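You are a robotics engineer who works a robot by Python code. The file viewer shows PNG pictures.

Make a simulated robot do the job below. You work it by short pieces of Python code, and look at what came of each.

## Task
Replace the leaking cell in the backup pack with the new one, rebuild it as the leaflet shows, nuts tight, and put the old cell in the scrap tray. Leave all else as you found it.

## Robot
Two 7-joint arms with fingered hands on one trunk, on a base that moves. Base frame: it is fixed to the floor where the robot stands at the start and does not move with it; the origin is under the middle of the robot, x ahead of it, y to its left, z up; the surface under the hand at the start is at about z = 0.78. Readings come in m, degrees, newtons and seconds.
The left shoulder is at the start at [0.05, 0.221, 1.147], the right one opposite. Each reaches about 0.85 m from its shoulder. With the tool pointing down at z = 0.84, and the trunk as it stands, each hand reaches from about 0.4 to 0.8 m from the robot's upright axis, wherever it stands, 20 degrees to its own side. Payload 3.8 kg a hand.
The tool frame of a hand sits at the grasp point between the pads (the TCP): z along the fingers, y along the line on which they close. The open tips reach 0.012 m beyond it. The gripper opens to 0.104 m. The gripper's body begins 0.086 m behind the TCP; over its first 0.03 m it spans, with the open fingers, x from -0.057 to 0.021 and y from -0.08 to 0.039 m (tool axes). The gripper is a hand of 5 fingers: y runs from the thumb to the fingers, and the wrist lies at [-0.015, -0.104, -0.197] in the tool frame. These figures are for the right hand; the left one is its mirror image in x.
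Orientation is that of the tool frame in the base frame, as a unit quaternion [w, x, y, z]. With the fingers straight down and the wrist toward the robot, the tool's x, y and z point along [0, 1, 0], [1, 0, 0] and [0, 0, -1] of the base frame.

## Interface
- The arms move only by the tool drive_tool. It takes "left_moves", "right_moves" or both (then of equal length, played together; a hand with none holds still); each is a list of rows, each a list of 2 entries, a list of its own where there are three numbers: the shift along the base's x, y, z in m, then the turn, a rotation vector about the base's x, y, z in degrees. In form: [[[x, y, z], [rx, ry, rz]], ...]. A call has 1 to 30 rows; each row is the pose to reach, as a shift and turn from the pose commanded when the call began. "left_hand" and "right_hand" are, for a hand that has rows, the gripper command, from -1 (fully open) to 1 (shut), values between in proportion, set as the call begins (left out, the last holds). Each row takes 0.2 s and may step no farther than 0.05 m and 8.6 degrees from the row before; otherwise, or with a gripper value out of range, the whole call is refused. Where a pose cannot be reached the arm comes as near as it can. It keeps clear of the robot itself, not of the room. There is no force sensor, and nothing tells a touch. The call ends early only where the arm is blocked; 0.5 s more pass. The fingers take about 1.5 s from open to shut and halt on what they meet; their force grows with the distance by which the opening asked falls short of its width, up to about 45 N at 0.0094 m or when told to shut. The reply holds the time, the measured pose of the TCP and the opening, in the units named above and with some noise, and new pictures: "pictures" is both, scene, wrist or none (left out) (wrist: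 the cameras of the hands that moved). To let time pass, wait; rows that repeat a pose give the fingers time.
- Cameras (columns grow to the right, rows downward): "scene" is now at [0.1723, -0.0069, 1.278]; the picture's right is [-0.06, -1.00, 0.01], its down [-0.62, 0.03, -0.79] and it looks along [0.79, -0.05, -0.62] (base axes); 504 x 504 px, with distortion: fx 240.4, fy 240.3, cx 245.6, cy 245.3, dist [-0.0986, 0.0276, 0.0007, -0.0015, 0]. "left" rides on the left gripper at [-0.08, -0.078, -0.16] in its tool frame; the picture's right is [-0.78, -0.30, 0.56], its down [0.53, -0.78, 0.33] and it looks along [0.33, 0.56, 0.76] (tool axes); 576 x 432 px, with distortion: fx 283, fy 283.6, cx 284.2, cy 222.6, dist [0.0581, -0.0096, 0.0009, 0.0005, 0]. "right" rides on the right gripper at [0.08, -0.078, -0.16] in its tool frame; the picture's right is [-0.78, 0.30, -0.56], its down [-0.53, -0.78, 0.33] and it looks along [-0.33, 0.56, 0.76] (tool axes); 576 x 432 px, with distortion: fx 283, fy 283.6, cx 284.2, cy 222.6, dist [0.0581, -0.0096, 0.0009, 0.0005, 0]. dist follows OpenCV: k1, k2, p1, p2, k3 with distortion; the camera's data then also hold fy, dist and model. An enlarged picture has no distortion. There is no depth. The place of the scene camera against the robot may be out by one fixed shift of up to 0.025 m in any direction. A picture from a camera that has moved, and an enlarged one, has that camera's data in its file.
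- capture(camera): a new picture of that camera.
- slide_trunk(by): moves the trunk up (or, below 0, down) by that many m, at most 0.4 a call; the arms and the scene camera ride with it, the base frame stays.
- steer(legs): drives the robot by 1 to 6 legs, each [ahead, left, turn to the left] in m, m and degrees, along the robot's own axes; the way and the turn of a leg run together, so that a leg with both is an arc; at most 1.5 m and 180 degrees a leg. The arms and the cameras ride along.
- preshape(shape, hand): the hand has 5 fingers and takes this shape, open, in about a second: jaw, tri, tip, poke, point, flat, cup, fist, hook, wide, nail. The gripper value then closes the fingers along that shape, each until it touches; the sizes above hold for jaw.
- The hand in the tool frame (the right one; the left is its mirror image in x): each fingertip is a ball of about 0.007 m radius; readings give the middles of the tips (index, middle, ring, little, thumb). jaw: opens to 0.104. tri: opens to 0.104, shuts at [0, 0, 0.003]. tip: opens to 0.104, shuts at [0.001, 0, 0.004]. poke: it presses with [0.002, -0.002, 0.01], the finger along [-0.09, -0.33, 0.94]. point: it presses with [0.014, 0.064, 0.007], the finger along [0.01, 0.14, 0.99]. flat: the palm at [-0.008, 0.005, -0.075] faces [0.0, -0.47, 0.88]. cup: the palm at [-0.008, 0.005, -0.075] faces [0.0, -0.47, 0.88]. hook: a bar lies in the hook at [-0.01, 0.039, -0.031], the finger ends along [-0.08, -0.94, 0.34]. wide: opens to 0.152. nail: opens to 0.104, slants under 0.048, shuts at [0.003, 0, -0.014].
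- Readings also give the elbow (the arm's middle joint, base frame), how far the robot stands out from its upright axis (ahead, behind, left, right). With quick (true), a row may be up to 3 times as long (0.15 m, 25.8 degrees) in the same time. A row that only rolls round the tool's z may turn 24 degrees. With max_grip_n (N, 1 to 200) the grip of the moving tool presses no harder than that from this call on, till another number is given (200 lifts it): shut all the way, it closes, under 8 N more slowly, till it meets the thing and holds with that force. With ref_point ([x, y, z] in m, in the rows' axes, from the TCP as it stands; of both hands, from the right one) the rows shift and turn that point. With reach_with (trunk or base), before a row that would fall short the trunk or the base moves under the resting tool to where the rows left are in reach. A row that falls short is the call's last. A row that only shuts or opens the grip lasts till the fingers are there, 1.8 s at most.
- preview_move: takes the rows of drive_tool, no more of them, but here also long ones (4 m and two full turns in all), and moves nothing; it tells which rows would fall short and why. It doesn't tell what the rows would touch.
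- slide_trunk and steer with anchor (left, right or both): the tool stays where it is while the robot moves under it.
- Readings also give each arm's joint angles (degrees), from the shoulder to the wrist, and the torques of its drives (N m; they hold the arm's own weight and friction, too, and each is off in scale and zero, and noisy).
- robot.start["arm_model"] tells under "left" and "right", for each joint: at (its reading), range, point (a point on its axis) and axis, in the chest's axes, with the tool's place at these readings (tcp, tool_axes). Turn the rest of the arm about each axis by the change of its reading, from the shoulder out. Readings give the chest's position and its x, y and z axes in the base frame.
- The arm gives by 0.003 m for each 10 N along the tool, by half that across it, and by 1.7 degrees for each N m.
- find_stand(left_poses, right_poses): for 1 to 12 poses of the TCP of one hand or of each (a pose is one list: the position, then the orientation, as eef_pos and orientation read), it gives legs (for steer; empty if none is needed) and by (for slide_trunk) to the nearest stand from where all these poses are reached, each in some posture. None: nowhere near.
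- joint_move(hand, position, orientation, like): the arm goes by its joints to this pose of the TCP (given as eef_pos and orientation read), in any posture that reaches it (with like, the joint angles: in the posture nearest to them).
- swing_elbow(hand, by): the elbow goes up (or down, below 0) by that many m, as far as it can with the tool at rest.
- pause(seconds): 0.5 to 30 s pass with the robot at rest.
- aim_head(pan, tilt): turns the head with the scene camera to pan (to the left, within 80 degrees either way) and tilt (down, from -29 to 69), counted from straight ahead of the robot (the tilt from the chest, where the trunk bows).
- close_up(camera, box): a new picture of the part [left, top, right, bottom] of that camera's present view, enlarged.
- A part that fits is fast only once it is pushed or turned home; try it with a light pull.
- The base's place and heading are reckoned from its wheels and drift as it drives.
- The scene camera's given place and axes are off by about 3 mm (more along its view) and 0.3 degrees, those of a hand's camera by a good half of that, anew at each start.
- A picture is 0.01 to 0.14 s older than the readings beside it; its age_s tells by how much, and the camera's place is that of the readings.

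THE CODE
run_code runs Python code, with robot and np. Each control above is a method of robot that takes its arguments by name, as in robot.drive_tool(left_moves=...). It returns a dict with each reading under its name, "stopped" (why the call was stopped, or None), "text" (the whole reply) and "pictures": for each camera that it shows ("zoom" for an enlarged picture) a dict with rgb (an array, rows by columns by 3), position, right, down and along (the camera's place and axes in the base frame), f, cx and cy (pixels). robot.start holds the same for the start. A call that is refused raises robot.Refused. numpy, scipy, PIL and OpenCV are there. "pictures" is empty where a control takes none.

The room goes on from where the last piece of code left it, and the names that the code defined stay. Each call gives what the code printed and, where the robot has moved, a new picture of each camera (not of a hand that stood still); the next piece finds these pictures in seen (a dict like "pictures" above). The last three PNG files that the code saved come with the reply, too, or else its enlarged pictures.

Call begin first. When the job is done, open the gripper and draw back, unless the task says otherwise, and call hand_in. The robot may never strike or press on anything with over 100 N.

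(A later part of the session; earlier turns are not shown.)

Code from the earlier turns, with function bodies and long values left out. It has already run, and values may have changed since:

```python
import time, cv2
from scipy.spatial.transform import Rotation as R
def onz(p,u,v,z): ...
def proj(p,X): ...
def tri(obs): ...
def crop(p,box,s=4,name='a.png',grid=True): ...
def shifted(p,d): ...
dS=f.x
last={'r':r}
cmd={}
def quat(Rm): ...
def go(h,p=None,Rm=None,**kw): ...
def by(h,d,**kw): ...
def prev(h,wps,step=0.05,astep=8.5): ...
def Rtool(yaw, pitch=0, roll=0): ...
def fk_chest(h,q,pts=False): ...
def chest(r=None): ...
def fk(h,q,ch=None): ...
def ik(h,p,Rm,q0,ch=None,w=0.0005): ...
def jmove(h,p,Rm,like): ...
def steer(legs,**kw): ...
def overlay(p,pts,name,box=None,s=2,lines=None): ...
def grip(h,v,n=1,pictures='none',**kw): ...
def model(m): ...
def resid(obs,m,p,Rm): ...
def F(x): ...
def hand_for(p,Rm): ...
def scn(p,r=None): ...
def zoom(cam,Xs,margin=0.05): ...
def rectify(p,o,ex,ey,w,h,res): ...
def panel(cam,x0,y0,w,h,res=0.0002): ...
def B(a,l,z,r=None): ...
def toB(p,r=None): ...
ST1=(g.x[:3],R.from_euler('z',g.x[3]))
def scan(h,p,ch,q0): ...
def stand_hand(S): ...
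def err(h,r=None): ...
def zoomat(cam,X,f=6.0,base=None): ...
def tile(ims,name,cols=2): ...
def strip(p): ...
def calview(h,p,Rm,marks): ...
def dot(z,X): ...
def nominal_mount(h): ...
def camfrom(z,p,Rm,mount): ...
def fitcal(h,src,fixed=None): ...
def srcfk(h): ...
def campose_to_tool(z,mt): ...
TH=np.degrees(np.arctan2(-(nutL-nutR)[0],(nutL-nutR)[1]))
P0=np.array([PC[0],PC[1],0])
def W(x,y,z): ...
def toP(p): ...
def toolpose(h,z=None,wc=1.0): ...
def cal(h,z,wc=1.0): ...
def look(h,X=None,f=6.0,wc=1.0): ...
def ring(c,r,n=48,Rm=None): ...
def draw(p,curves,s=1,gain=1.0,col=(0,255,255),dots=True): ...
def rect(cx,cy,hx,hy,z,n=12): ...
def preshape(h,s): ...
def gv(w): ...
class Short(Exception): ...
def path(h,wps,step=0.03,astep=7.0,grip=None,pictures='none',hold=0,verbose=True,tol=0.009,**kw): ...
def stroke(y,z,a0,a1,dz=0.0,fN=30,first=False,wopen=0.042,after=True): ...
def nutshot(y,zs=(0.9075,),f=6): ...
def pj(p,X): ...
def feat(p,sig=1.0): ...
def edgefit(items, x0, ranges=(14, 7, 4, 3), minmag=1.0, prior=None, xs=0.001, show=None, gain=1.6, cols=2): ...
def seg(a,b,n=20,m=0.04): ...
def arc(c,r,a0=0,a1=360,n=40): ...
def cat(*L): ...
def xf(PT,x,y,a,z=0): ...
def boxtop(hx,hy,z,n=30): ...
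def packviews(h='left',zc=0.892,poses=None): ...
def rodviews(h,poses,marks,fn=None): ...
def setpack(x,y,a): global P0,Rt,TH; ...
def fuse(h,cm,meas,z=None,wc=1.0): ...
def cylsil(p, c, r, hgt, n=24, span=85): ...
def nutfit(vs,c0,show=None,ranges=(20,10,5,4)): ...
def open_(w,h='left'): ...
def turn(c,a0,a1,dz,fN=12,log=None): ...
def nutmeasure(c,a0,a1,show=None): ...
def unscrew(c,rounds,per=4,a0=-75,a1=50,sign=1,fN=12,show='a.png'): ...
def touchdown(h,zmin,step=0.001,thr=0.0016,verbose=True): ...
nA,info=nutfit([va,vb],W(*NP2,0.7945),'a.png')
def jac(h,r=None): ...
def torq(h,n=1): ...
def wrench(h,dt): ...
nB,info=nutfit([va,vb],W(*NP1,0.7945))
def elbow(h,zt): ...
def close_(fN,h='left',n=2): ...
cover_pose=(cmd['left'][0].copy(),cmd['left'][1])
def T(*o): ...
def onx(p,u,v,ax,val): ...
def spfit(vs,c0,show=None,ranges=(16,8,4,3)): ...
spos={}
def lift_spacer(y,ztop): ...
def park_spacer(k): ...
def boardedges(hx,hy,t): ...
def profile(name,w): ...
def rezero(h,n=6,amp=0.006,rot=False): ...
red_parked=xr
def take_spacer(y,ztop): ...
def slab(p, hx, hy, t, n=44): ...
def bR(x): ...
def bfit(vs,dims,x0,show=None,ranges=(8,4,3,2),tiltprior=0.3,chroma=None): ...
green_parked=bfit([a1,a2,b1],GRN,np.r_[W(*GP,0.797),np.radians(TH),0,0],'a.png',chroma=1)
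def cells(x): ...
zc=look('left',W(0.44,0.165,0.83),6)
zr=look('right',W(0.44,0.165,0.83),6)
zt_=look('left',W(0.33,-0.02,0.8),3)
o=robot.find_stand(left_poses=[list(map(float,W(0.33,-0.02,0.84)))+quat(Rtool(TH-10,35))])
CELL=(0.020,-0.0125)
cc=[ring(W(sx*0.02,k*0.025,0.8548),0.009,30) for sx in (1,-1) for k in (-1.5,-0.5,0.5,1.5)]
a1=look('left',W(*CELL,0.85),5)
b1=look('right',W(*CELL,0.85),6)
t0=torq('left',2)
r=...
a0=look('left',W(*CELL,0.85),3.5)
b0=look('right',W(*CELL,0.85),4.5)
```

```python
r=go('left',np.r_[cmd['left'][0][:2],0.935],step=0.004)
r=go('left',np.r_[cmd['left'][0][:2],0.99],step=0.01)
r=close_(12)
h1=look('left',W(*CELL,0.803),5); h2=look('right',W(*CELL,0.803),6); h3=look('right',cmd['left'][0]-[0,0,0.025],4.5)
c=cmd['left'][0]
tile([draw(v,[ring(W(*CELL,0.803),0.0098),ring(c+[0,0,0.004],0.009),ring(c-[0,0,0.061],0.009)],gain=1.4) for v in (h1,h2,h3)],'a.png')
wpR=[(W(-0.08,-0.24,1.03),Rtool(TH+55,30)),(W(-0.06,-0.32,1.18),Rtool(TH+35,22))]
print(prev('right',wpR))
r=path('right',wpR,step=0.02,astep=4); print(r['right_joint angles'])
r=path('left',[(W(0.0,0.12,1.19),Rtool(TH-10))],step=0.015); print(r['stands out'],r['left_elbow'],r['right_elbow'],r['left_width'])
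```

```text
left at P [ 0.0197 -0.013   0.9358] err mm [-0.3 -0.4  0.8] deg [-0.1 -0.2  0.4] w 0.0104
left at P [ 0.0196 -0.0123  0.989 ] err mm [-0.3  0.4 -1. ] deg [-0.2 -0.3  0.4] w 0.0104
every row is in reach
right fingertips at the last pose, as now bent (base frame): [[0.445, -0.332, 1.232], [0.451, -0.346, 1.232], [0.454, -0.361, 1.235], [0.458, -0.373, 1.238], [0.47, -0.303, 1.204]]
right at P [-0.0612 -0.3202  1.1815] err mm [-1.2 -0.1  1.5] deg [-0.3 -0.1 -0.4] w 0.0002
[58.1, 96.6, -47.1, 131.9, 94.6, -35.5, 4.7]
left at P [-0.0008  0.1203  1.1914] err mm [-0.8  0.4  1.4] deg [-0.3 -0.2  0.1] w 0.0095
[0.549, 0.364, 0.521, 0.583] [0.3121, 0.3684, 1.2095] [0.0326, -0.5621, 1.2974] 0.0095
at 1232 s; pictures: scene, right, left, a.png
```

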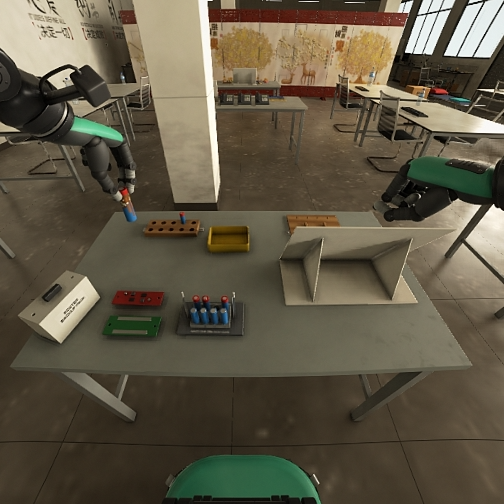

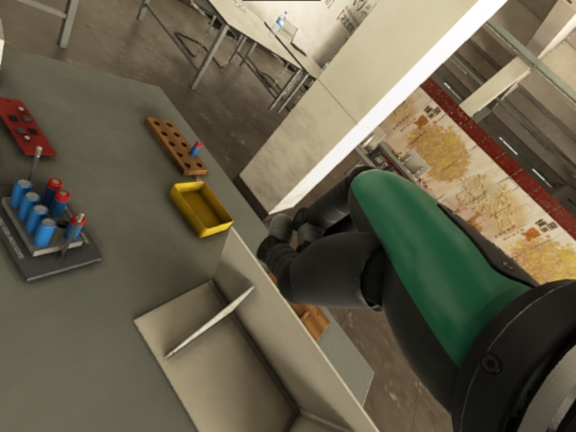

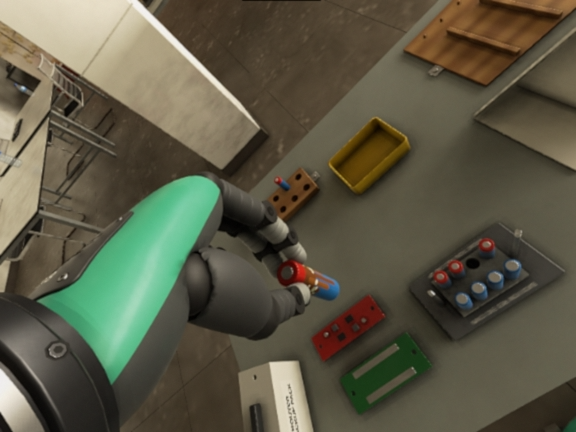

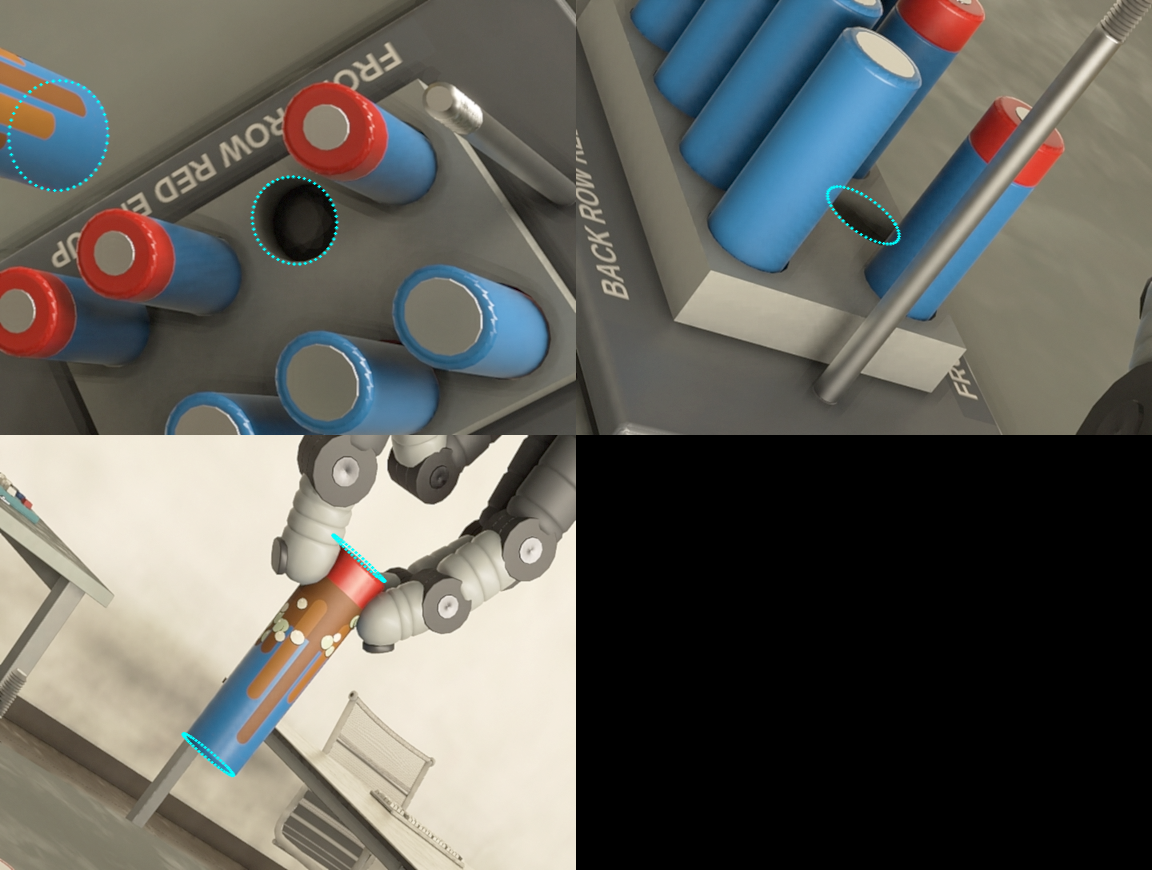

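```python
SAVE=dict(spacers={k:toP(v) for k,v in spos.items()},nA=toP(nA),nB=toP(nB),red=(toP(red_parked[:3]),np.degrees(red_parked[3])-TH),green=(toP(green_parked[:3]),np.degrees(green_parked[3])-TH),cover=toP(cover_pose[0]),packB=toB(P0),dh=TH-last['r']['robot x, y, heading'][2],P0=P0.copy(),TH=TH,stand0=(toP(ST1[0]),np.degrees(ST1[1].as_rotvec()[2])-TH))
print(SAVE)
def drive_to(x,y,h=None):
    bx,by_,bh=last['r']['robot x, y, heading']; d_=R.from_euler('z',-bh,degrees=True).apply([x-bx,y-by_,0]); n=int(np.ceil(np.linalg.norm(d_)/1.2))
    legs=[[float(d_[0]/n),float(d_[1]/n),0.0]]*n if np.linalg.norm(d_)>0.003 else []
    if h is not None:
        dh=(h-bh+180)%360-180
        if abs(dh)>0.3: legs=legs+[[0,0,float(dh)]]
    r=steer(legs)
    if r['stopped']: raise Short()
    return r
drive_to(-0.01,-0.03); drive_to(0.04,1.08,0)
r=robot.aim_head(pan=0,tilt=45); last['r']=r
Sx=scn(r['pictures']['scene']); overlay(Sx,[[0.47,0.505,0.78],[1.1635,0.434,0.78],[1.02,1.73,0.78],[2.33,0.42,0]],'a.png',s=1)
```

```text
{'spacers': {0: array([-0.0292,  0.2741,  0.7949]), 1: array([-0.0286,  0.2363,  0.7929]), 2: array([-0.0288,  0.194 ,  0.7953]), 3: array([-0.0453,  0.1564,  0.7957])}, 'nA': array([0.0599, 0.2689, 0.7944]), 'nB': array([0.059 , 0.1922, 0.7941]), 'red': (array([0.0571, 0.2297, 0.798 ]), np.float64(0.14246573186197953)), 'green': (array([-0.035 ,  0.2169,  0.7964]), np.float64(0.14115387898136955)), 'cover': array([-0.0007,  0.4203,  0.8945]), 'packB': array([0.4986, 0.0895, 0.    ]), 'dh': -0.20000000000000018, 'P0': array([ 0.5653, -0.0131,  0.    ]), 'TH': -6.2, 'stand0': (array([-0.0619, -0.1306,  0.7708]), np.float64(0.5679735771847163))}
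base [-0.008, -0.0292, -5.8] None
base [0.0418, 1.0713, -0.9] None
at 1243 s; pictures: scene, right, left, a.png
```

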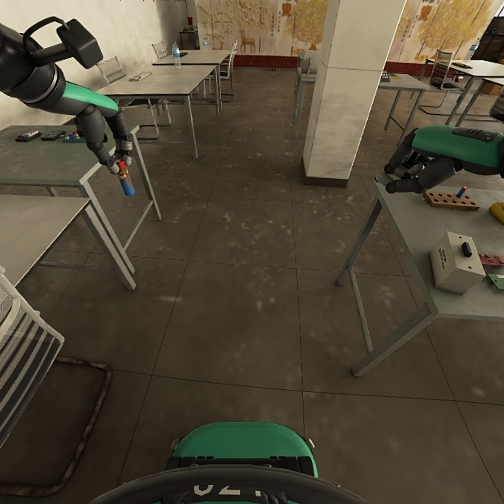

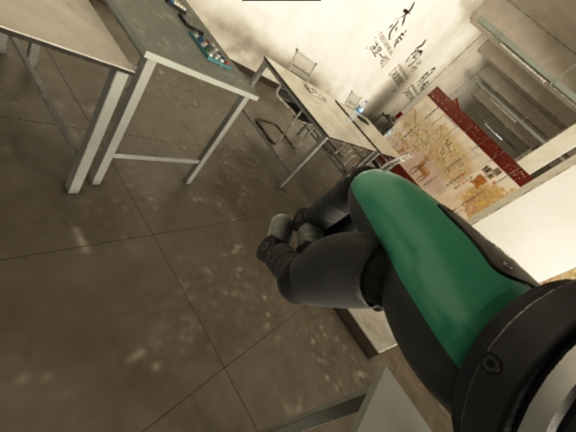

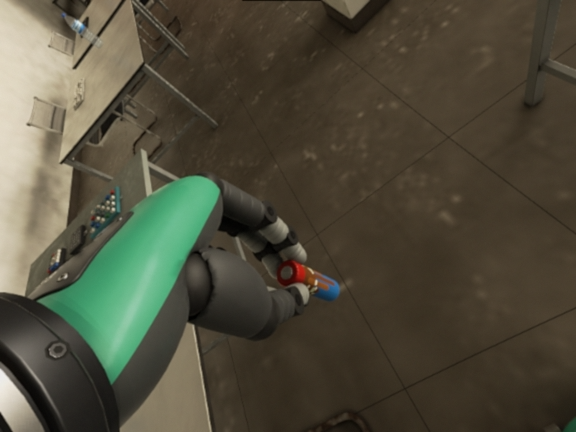

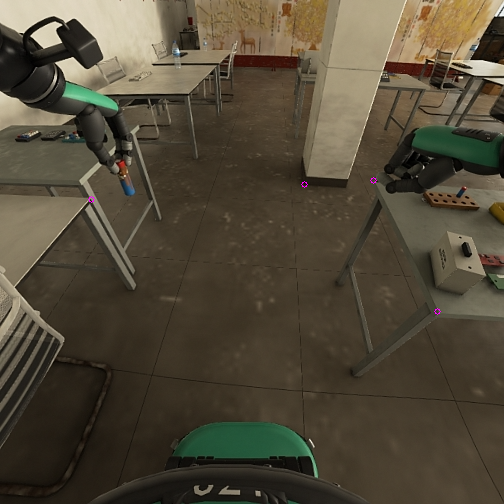

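```python
drive_to(1.70,1.08); r=steer([[0,0,-90],[0,0,-92]]); drive_to(1.68,0.09,174)
r=robot.aim_head(pan=0,tilt=42); last['r']=r
Sx=scn(r['pictures']['scene']); overlay(Sx,[W(0,0.065,0.906),W(0,-0.065,0.906),W(0.43,0.165,0.845),[1.1635,0.434,0.78]]+list(rect(0.335,-0.03,0.052,0.075,0.815,2)),'a.png',s=2)
```

```text
base [1.701, 1.0822, -0.9] None
base [1.6998, 1.0848, 179.7] None
base [1.6732, 0.0903, 174.4] None
at 1271 s; pictures: scene, right, left, a.png
```

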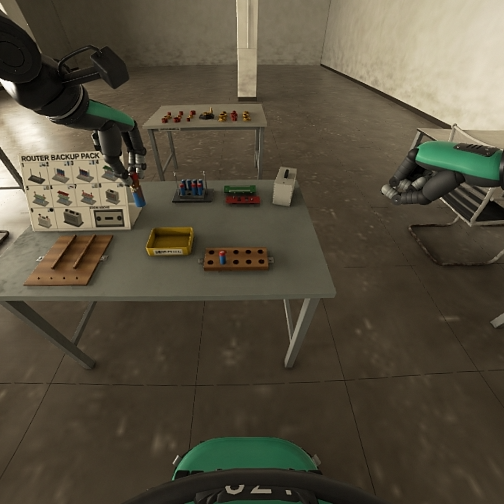

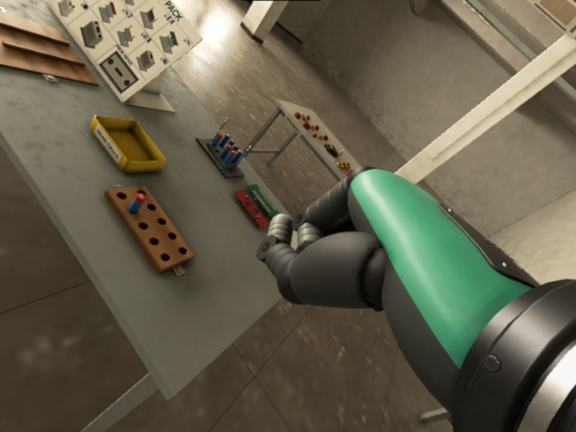

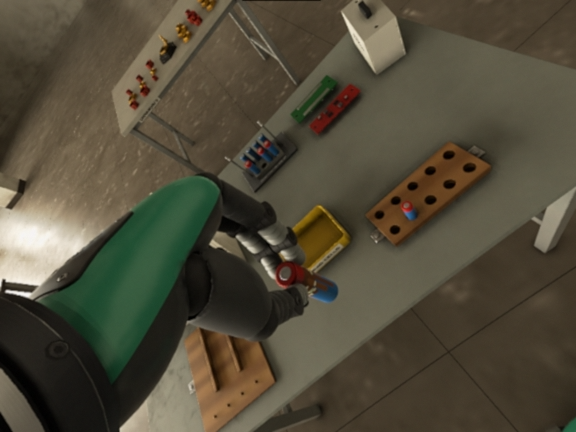

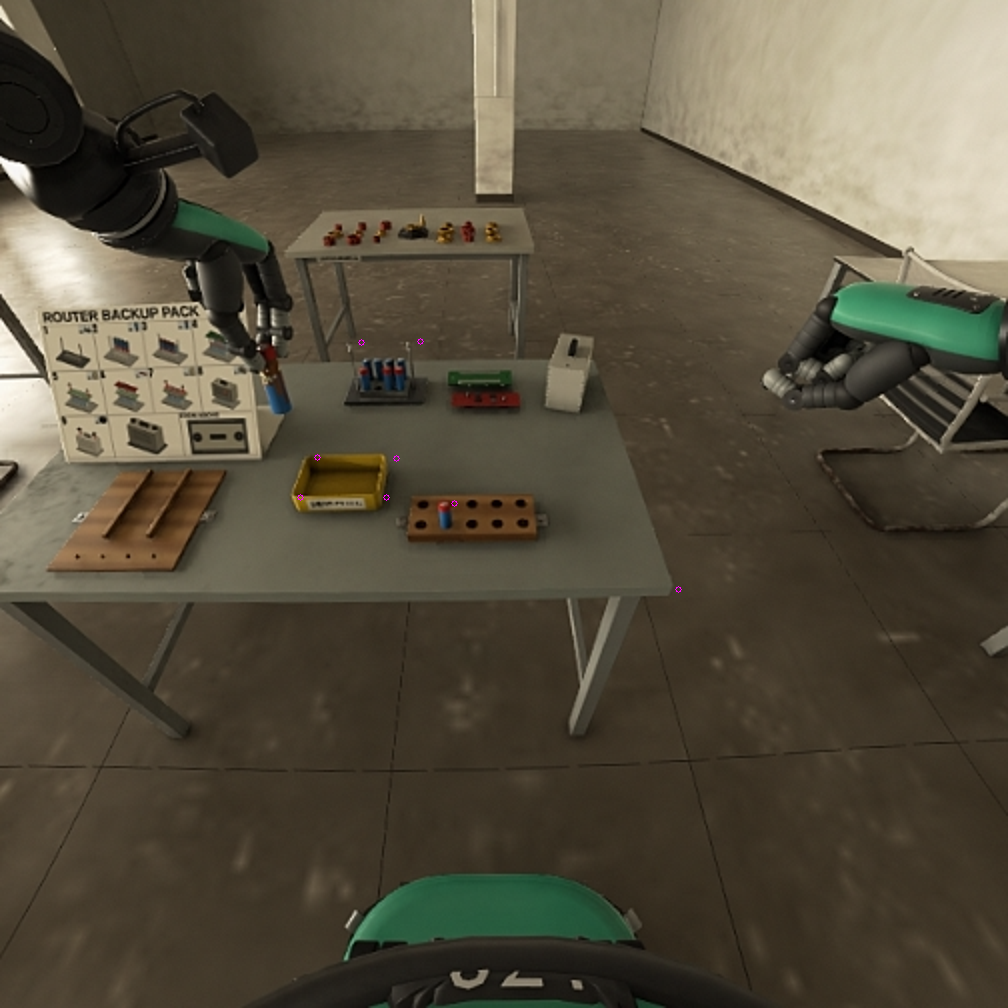

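```python
r=steer([[0.17,0.04,0]]); H=r['robot x, y, heading'][2]
print(toB(r['left_eef_pos']))
r=go('left',B(0.50,0.28,1.0),Rtool(H),step=0.015,pictures='both'); elbow('left',1.15); rezero('left',6)
Lc=look('left'); Rc=look('right'); Sx=scn(robot.capture(camera='scene')['pictures']['scene'])
crop(Lc,(280,60,576,300),3,'a.png'); crop(Sx,(130,230,330,350),5,'b.png')
```

```text
base [1.5026, 0.0639, 174.6] None
[0.4924 0.2046 1.1918]
left at P [ 0.4261 -0.1095  0.9997] err mm [-1.4 -0.2 -0.3] deg [-0.1 -0.2 -0.1] w 0.0094
elbow [34.3, 62.2, -35.7, 112.7, 46.0, -69.2, 39.2] [1.3406, -0.392, 1.1608] [-1.5  0.  -0.5]
rezero left [-1.67 -0.4  -0.75] [-0.09 -0.24 -0.03] sd [0.79 0.43 0.49]
at 1281 s; pictures: scene, right, left, a.png, b.png
```

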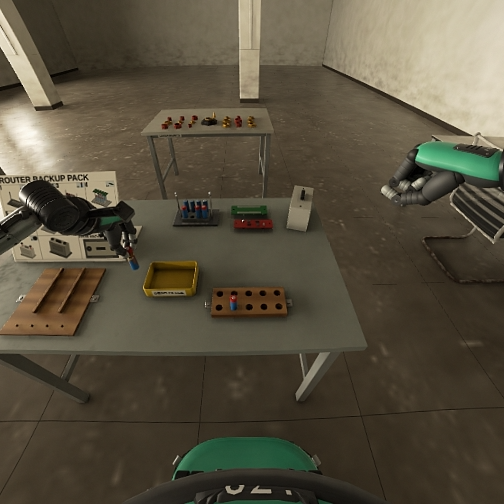

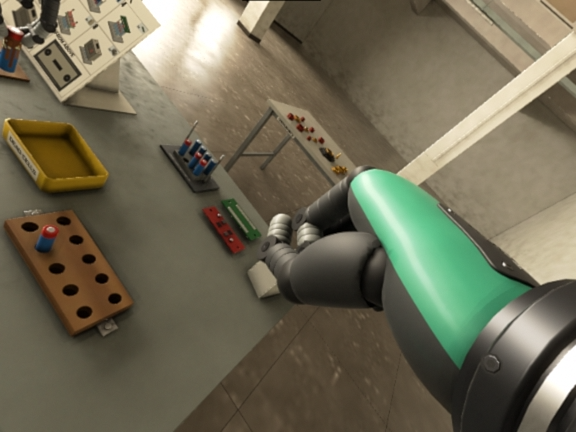

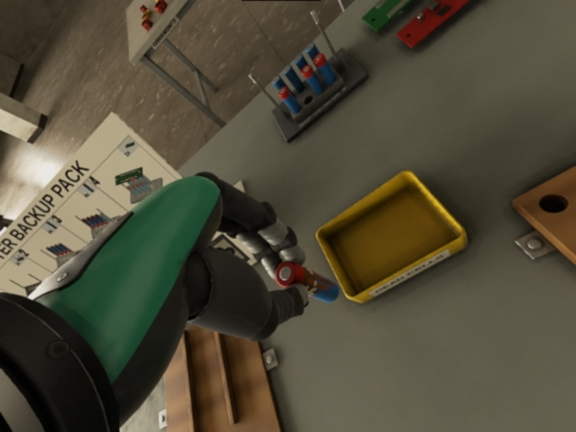

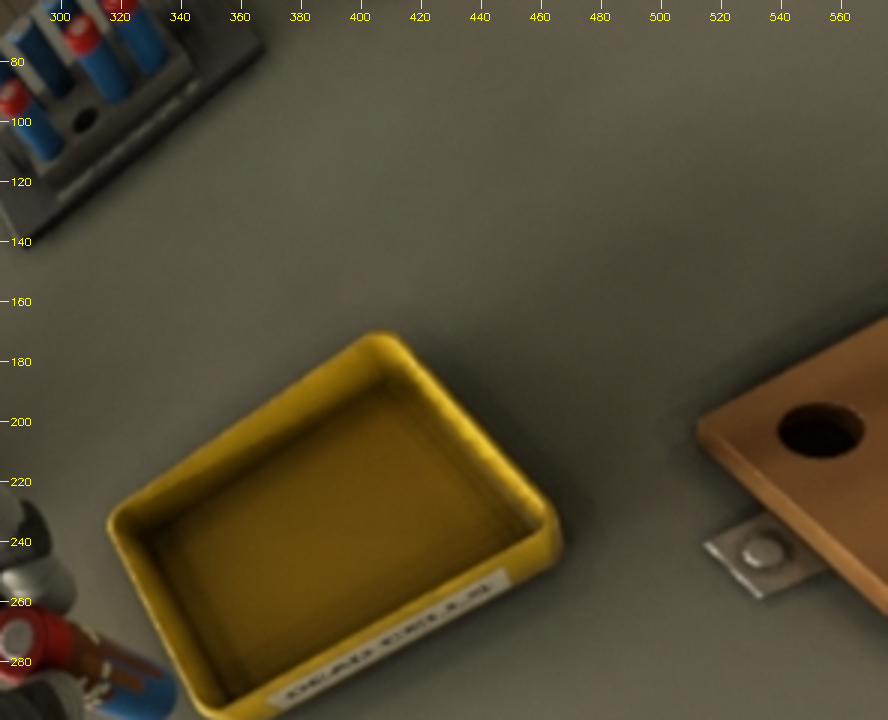

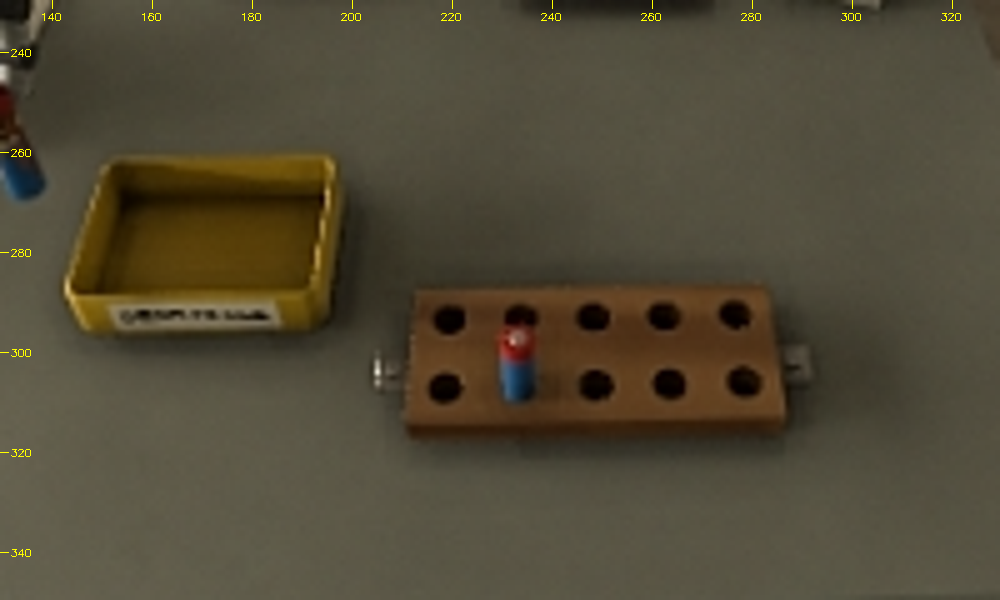

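```python
cor=[tri([(Lc,*a),(Sx,*b)]) for a,b in [((316,233),(151,261.5)),((407,170),(197,261)),((465,233),(195,288)),((348,299),(142.5,288))]]
for c_ in cor: print(toB(c_[0]),np.round(np.array(c_[1])*1e3,1))
TC=np.mean([c_[0] for c_ in cor],0); tb=toB(TC); print('tray',tb)
zr=look('right',onz(Sx,233.3,297.3,0.845),6); print('cell',toB(onz(Sx,233.3,297.3,0.845)))
def lean(deg): return R.from_rotvec(np.radians(deg)*R.from_euler('z',H,degrees=True).apply([1,0,0]))*Rtool(H)
for dg in (40,-40):
    Rm=lean(dg); zt3=Rm.apply([0,0,1]); print(dg,R.from_euler('z',-H,degrees=True).apply(zt3))
    bot=B(tb[0],tb[1]+0.028*np.sign(dg),0.783+0.007); tcp=bot-0.061*zt3
    print(prev('left',[(tcp+[0,0,0.08],Rm),(tcp,Rm)]))
```

```text
[0.6248 0.2952 0.8321] [11.1 11.1]
[0.6569 0.1553 0.7943] [10.6 10.6]
[0.5429 0.1476 0.8014] [12.6 12.6]
[0.5214 0.2897 0.8386] [10.7 10.7]
tray [0.5865 0.222  0.8166]
cell [0.4921 0.0214 0.845 ]
40 [ 0.      0.6428 -0.766 ]
every row is in reach
left fingertips at the last pose, as now bent (base frame): [[0.887, -0.086, 0.829], [0.886, -0.099, 0.84], [0.904, -0.069, 0.903], [0.904, -0.074, 0.915], [0.911, -0.095, 0.835]]
-40 [-0.     -0.6428 -0.766 ]
every row is in reach
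left fingertips at the last pose, as now bent (base frame): [[0.885, -0.103, 0.839], [0.885, -0.116, 0.828], [0.894, -0.174, 0.87], [0.894, -0.187, 0.867], [0.909, -0.113, 0.834]]
at 1281 s; pictures: scene, 1070_zoom.png
```

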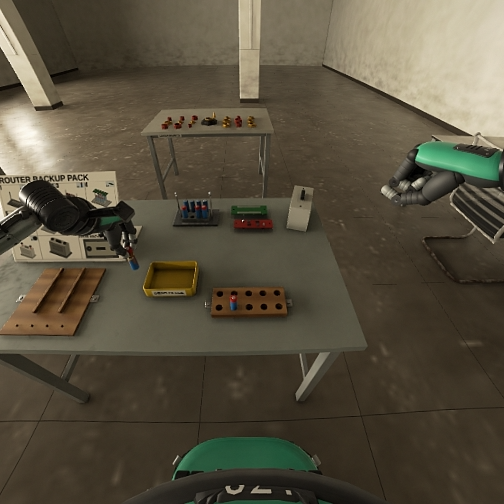

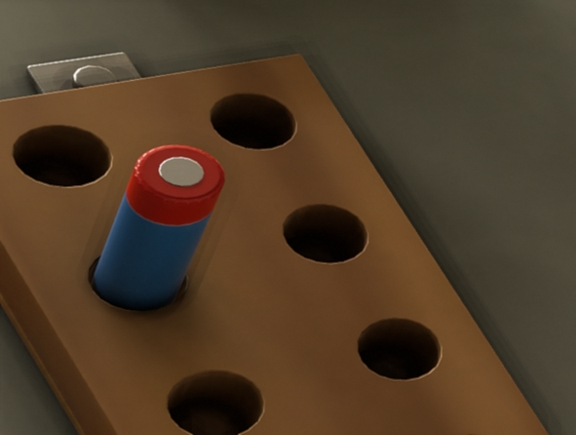

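```python
raw=robot.capture(camera='scene')['pictures']['scene']
for nm,S_ in (('unrotated',shifted(raw,dS)),('none',raw)):
    cor=[tri([(Lc,*a),(S_,*b)]) for a,b in [((316,233),(151,261.5)),((407,170),(197,261)),((465,233),(195,288)),((348,299),(142.5,288))]]
    print(nm,[(np.round(toB(c_[0]),3).tolist(),round(c_[1][0]*1e3,1)) for c_ in cor])
cor=[onz(Lc,*a,0.817) for a in [(316,233),(407,170),(465,233),(348,299)]]
print([np.round(toB(c_),3).tolist() for c_ in cor]); TC=np.mean(cor,0); tb=toB(TC); print(tb)
tile([draw(Rc,[[c_] for c_ in cor]+[[TC]])],'a.png',1)
```

```text
unrotated [([0.636, 0.318, 0.799], 3.5), ([0.641, 0.164, 0.798], 3.7), ([0.536, 0.157, 0.789], 2.2), ([0.528, 0.316, 0.795], 2.7)]
none [([0.617, 0.299, 0.837], 3.9), ([0.643, 0.16, 0.808], 5.1), ([0.537, 0.153, 0.805], 6.1), ([0.52, 0.299, 0.831], 3.2)]
[[0.627, 0.309, 0.817], [0.633, 0.164, 0.817], [0.529, 0.159, 0.817], [0.523, 0.306, 0.817]]
[0.578  0.2345 0.817 ]
at 1281 s; pictures: a.png
```

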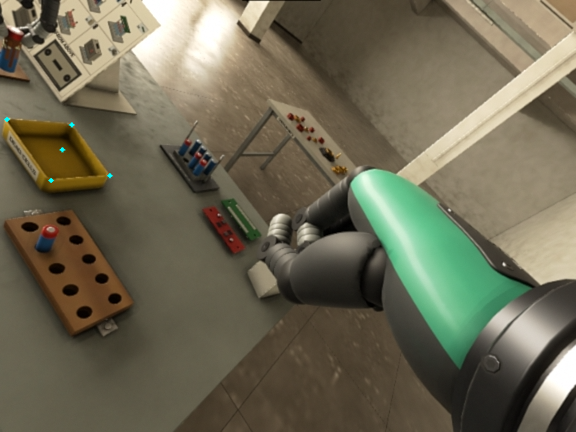

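```python
def scn(p,r=None): return shifted(p,dS)
Rm=lean(-40); zt3=Rm.apply([0,0,1]); bot=B(tb[0],tb[1]-0.028,0.783+0.008); tcp=bot-0.061*zt3
r=path('left',[(tcp+[0,0,0.09],Rm),(tcp+[0,0,0.01],None)],step=0.012,astep=4)
a0=look('left',bot,2.2); b0=look('right',bot,4)
r=go('left',tcp,step=0.002,hold=1)
open_(0.036); last['r']=robot.pause(seconds=1.5)
r=by('left',[0,0,0.08],step=0.01); r=go('left',B(0.52,0.25,0.97),Rtool(H))
a1=look('left',B(tb[0],tb[1],0.79),2.2); b1=look('right',bot,4)
tile([a0,b0,a1,b1],'a.png')
```

```text
left at P [ 0.3485 -0.0769  0.8465] err mm [-0.5 -0.8 -1.2] deg [ 0.1 -0.4 -0.2] w 0.0107
left at P [ 0.3479 -0.0771  0.8375] err mm [-1.2 -0.9 -0.2] deg [-0.1 -0.4 -0.3] w 0.0107
left at P [ 0.3487 -0.0762  0.9179] err mm [-0.3 -0.1  0.2] deg [-0.1 -0.2 -0.2] w 0.0352
left at P [ 0.4061 -0.0796  0.9695] err mm [-1.  -0.  -0.5] deg [-0.  -0.2  0. ] w 0.0352
at 1293 s; pictures: scene, left, a.png
```

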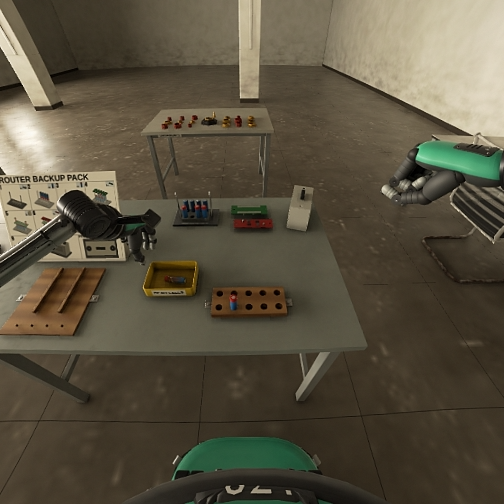

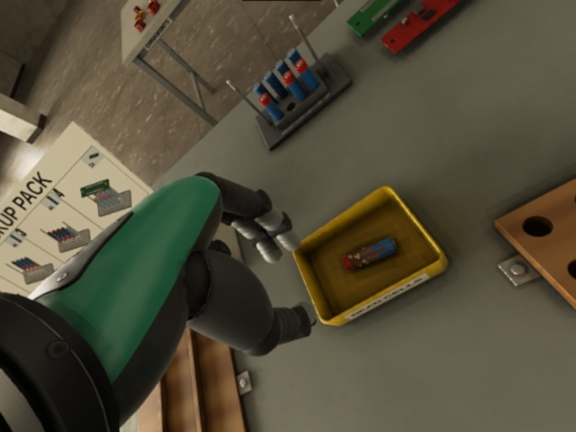

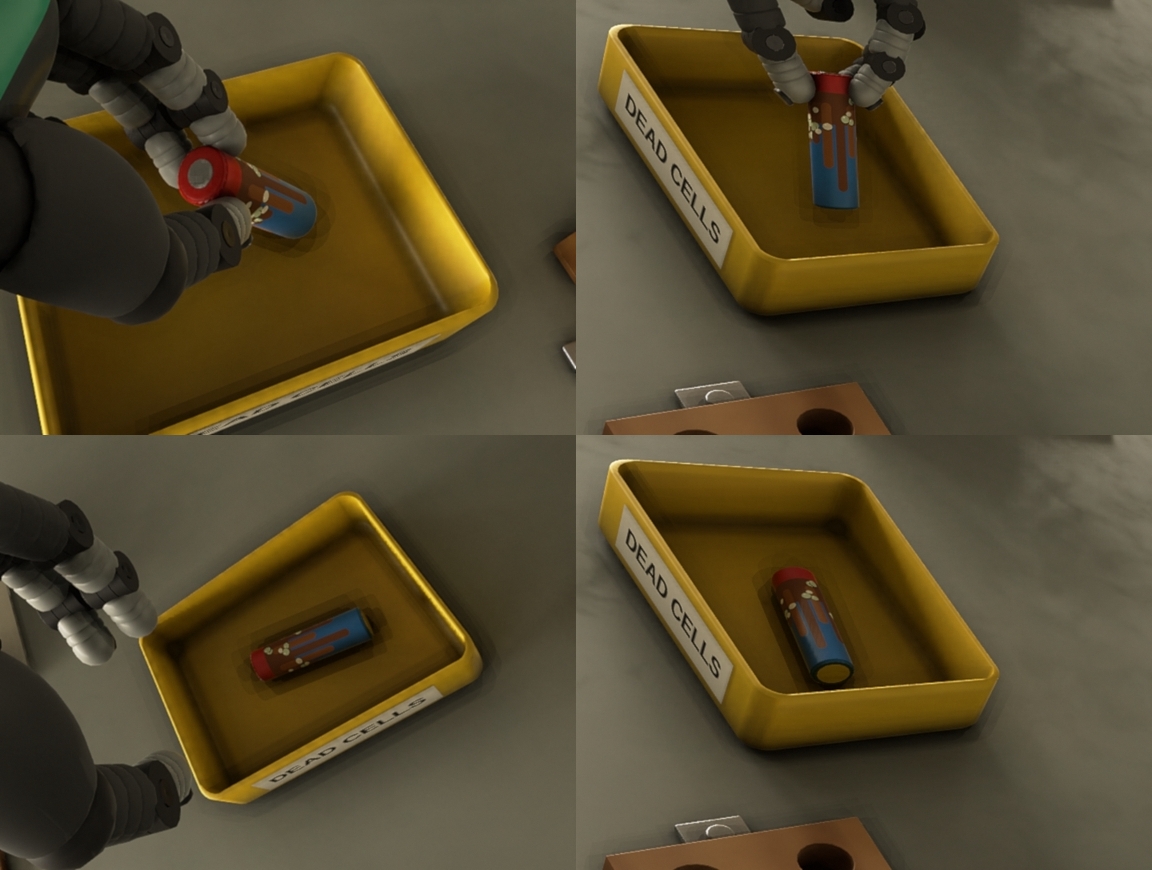

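```python
c0=onz(zr,181,171,0.846); print(toB(c0))
def button(z,X):
    im=cv2.GaussianBlur(z['rgb'].astype(np.float32),(0,0),1.0); red=((im[...,0]>1.7*im[...,1])&(im[...,0]>1.7*im[...,2])&(im[...,0]>25)).astype(np.uint8)
    n,lab,stt,cen=cv2.connectedComponentsWithStats(1-red,connectivity=4); c=proj(z,X)[0]; s=z['f']/((np.array(X)-z['position'])@z['along'])/1000
    best=None
    for i in range(1,n):
        a=stt[i,4]/s/s; d_=np.linalg.norm(cen[i]-c)/s
        if 10<a<100 and d_<14 and (best is None or d_<best[0]): best=(d_,cen[i],a)
    return None if best is None else (best[1][0],best[1][1],best[2])
ob,ims=rodviews('left',[(c0+[0,0,0.06],Rtool(H+15)),(c0+[0,0,0.05],Rtool(H-55)),(c0+[0,0,0.04],Rtool(H-10))],dict(c=c0),button)
zr=look('right',c0,6); ob['c'].append((zr,*button(zr,c0)[:2]))
NC,e=tri(ob['c']); print(toB(NC),np.round(np.array(e)*1e3,2))
tile([draw(v,[ring(NC,0.009),ring(NC-[0,0,0.045],0.009)],gain=1.3) for v in ims+[zr]],'a.png')
```

```text
[0.4758 0.0379 0.846 ]
[0.475  0.0362 0.8498] [0.67 0.41 0.45 0.58]
at 1300 s; pictures: scene, left, a.png
```

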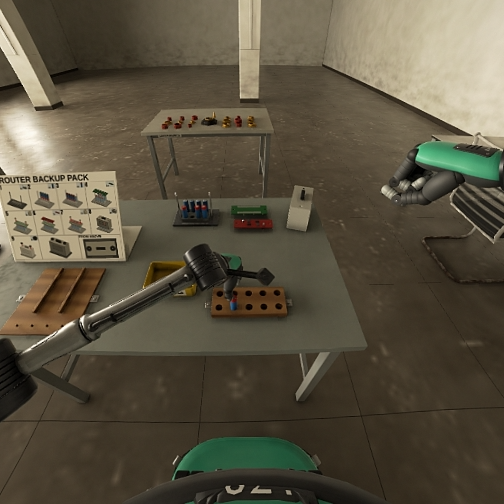

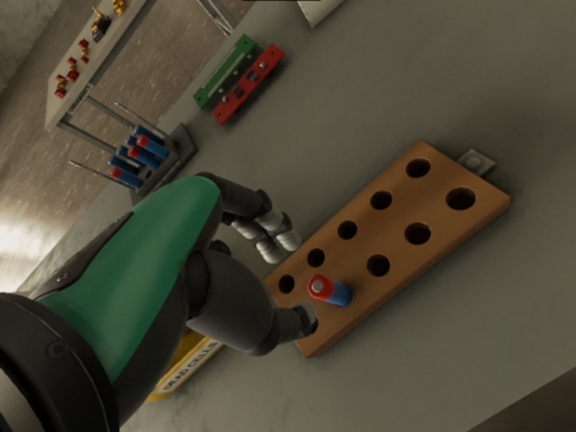

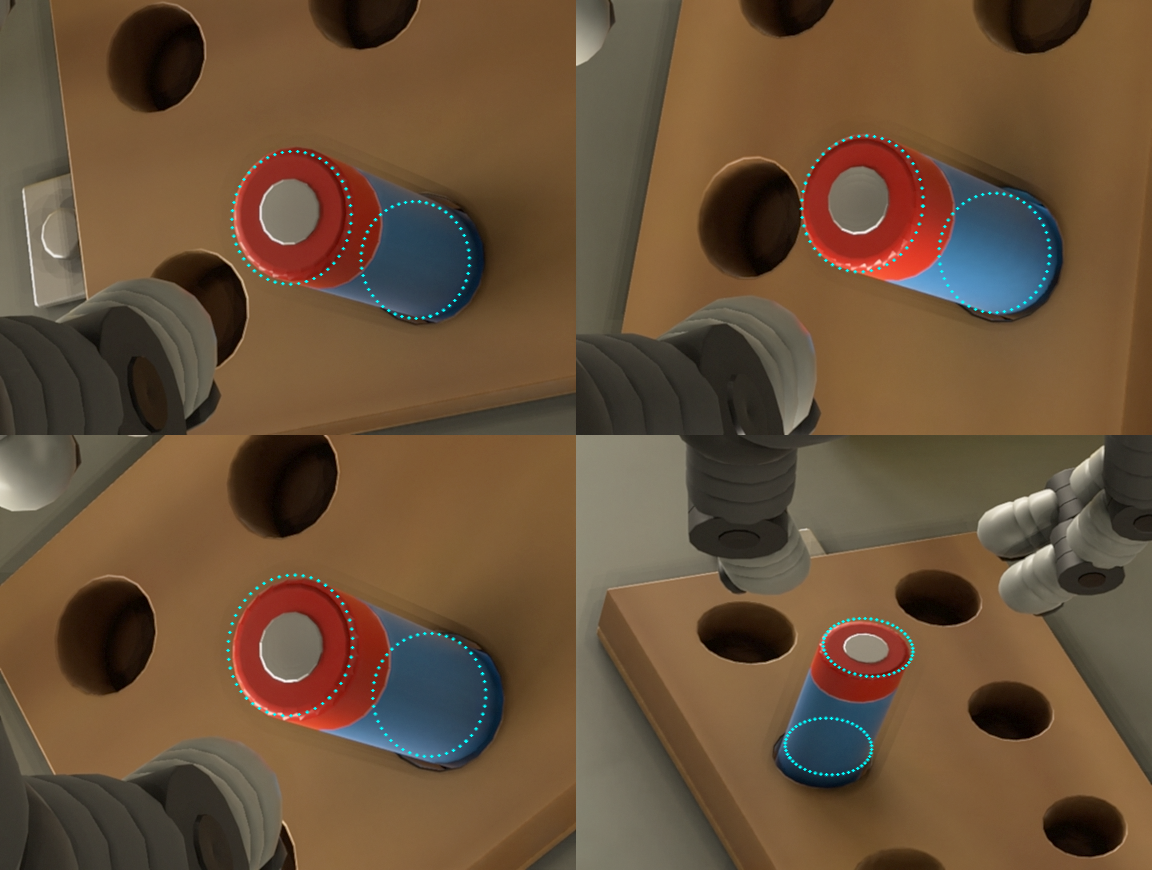

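```python
open_(0.03)
r=go('left',np.r_[NC[:2],0.865],Rtool(H-10),step=0.01,verbose=False); rezero('left',6)
r=go('left',np.r_[NC[:2],0.8452],step=0.004,hold=1)
r=close_(8); print(r['left_width'],np.round(np.array(r['left_fingertips'])[[0,1,4]]*1e3,1).tolist(),np.round(err('left')*1e3,1))
r=by('left',[0,0,0.03],step=0.002); r=by('left',[0,0,0.06],step=0.01); r=close_(11)
c=cmd['left'][0]; a0=look('left',c-[0,0,0.025],4); b0=look('right',c-[0,0,0.025],5)
tile([draw(v,[ring(c+[0,0,0.004],0.009),ring(c-[0,0,0.061],0.009)],gain=1.4) for v in (a0,b0)],'a.png')
```

```text
rezero left [-0.95  0.24 -0.72] [ 0.23 -0.4  -0.13] sd [0.56 0.53 0.28]
left at P [0.4492 0.1332 0.8457] err mm [-0.  -1.   0.5] deg [ 0.2 -0.4 -0.1] w 0.0305
0.0092 [[-9.2, 10.9, 4.4], [8.9, 12.3, 4.4], [-0.1, -14.0, 3.4]] [-0.1 -1.   1. ]
left at P [0.4493 0.1331 0.8752] err mm [-0.  -1.1  0. ] deg [ 0.2 -0.4 -0.1] w 0.011
left at P [0.4486 0.1329 0.9351] err mm [-0.7 -1.2 -0.1] deg [-0.2 -0.3 -0.1] w 0.0113
at 1316 s; pictures: scene, left, a.png
```

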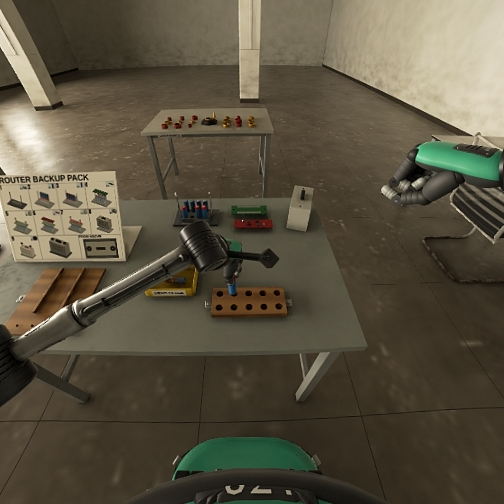

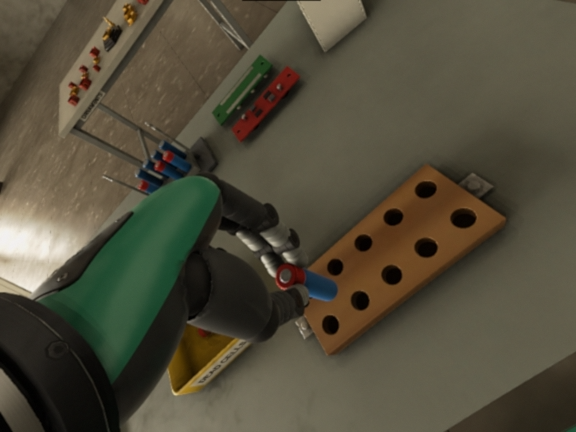

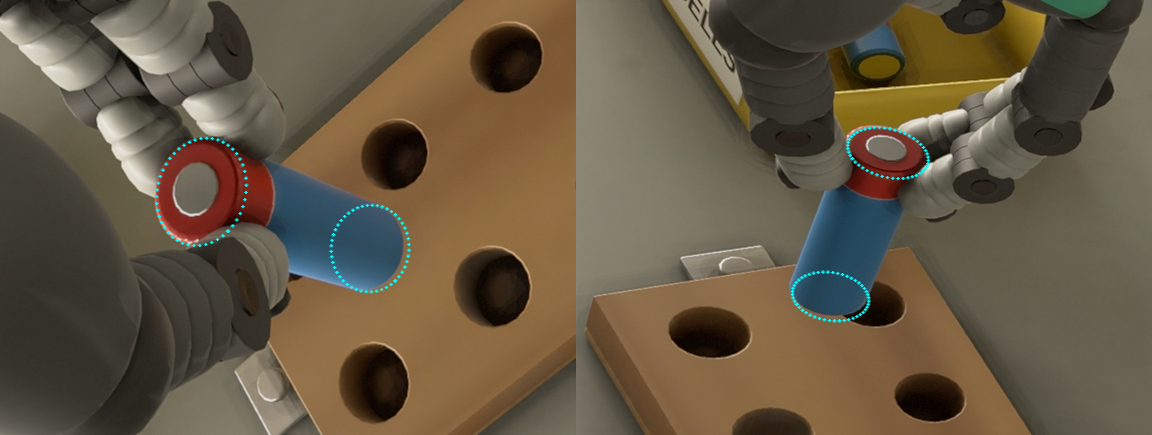

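```python
r=path('left',[(B(0.49,0.12,1.05),None),(B(0.49,0.2,1.19),None)],step=0.015); print(r['stands out'],r['left_elbow'],r['right_elbow'],r['left_width'])
drive_to(1.69,0.06,180); drive_to(1.69,1.07)
r=last['r']; Sx=scn(r['pictures']['scene'])
overlay(Sx,[[0.47,0.505,0.78],[1.1635,0.434,0.78],[1.02,1.73,0.78],[0.5,1.72,0.91]],'a.png',s=2)
```

```text
left at P [ 0.4366 -0.0298  1.1908] err mm [ 0.1 -0.8  0.8] deg [-0.  -0.3 -0.1] w 0.0109
[0.545, 0.354, 0.507, 0.583] [1.2518, -0.3371, 1.1897] [1.5283, 0.5805, 1.2978] 0.0109
base [1.69, 0.0625, 179.9] None
base [1.6843, 1.0623, -179.7] None
at 1329 s; pictures: scene, right, left, a.png
```

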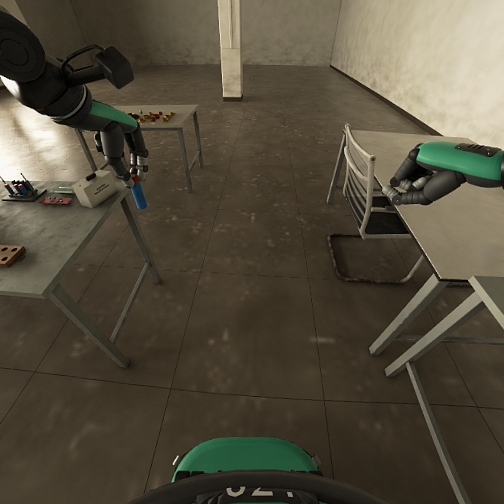

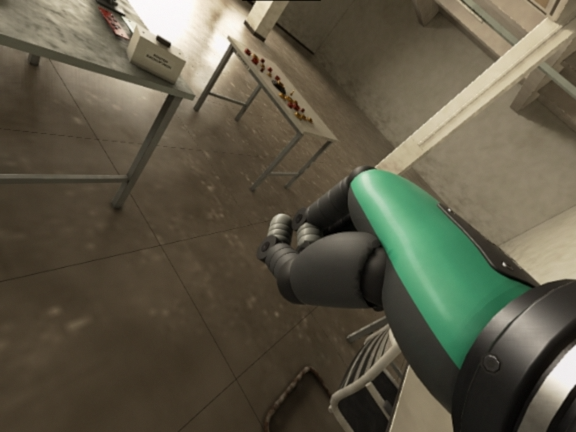

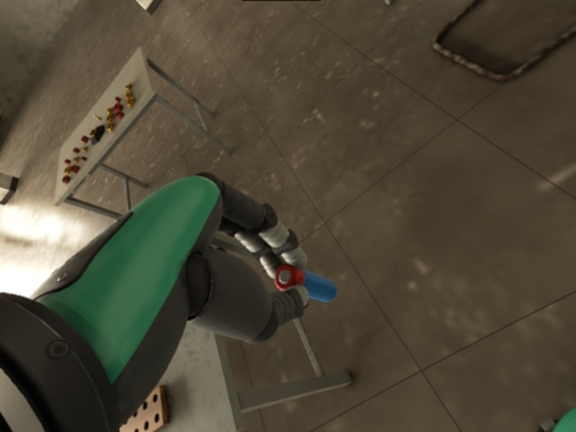

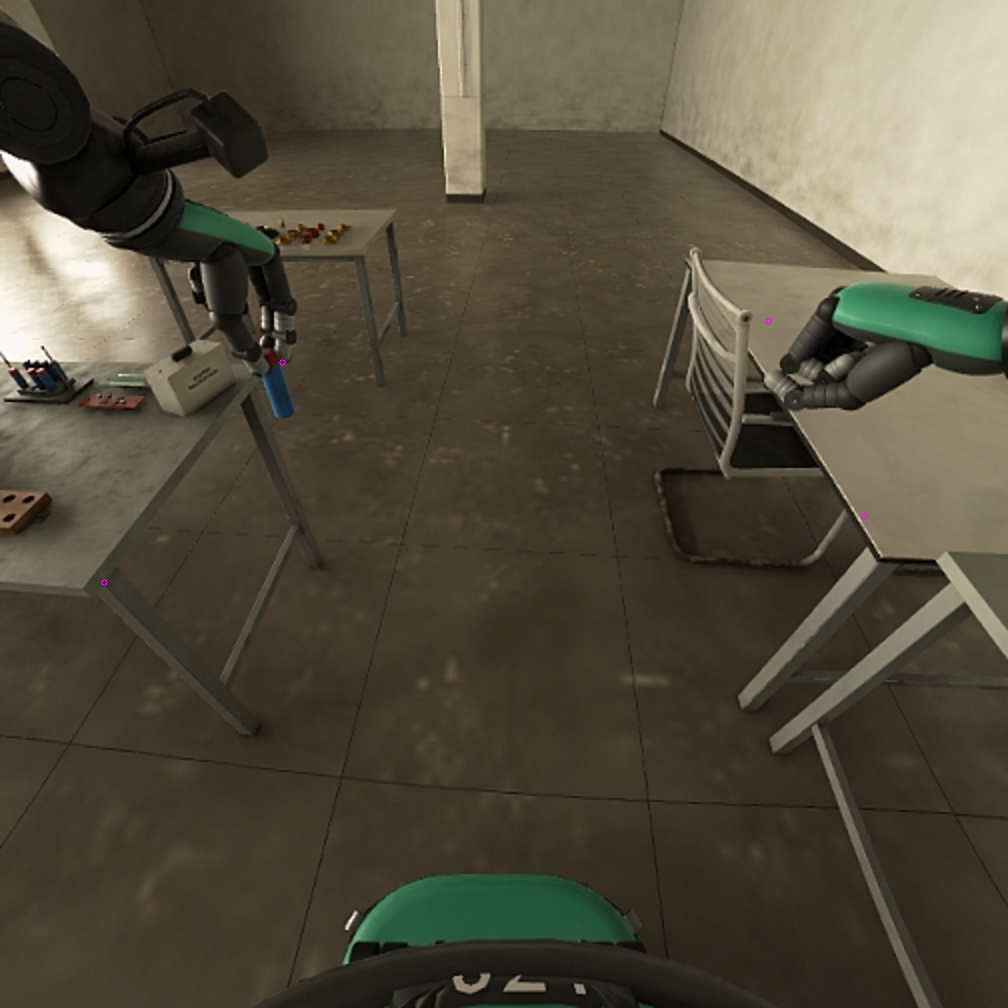

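```python
drive_to(0.0,1.03); r=steer([[0,0,88],[0,0,86]])
r=robot.aim_head(pan=-40,tilt=38); last['r']=r
Sx=scn(r['pictures']['scene']); overlay(Sx,[[0.47,0.505,0.78],[1.1635,0.434,0.78],[0.3536,-0.6837,0.78]],'a.png',s=2)
```

```text
base [-0.0008, 1.0221, -179.3] None
base [0.0001, 1.0229, -6.1] None
at 1352 s; pictures: scene, right, left, a.png
```

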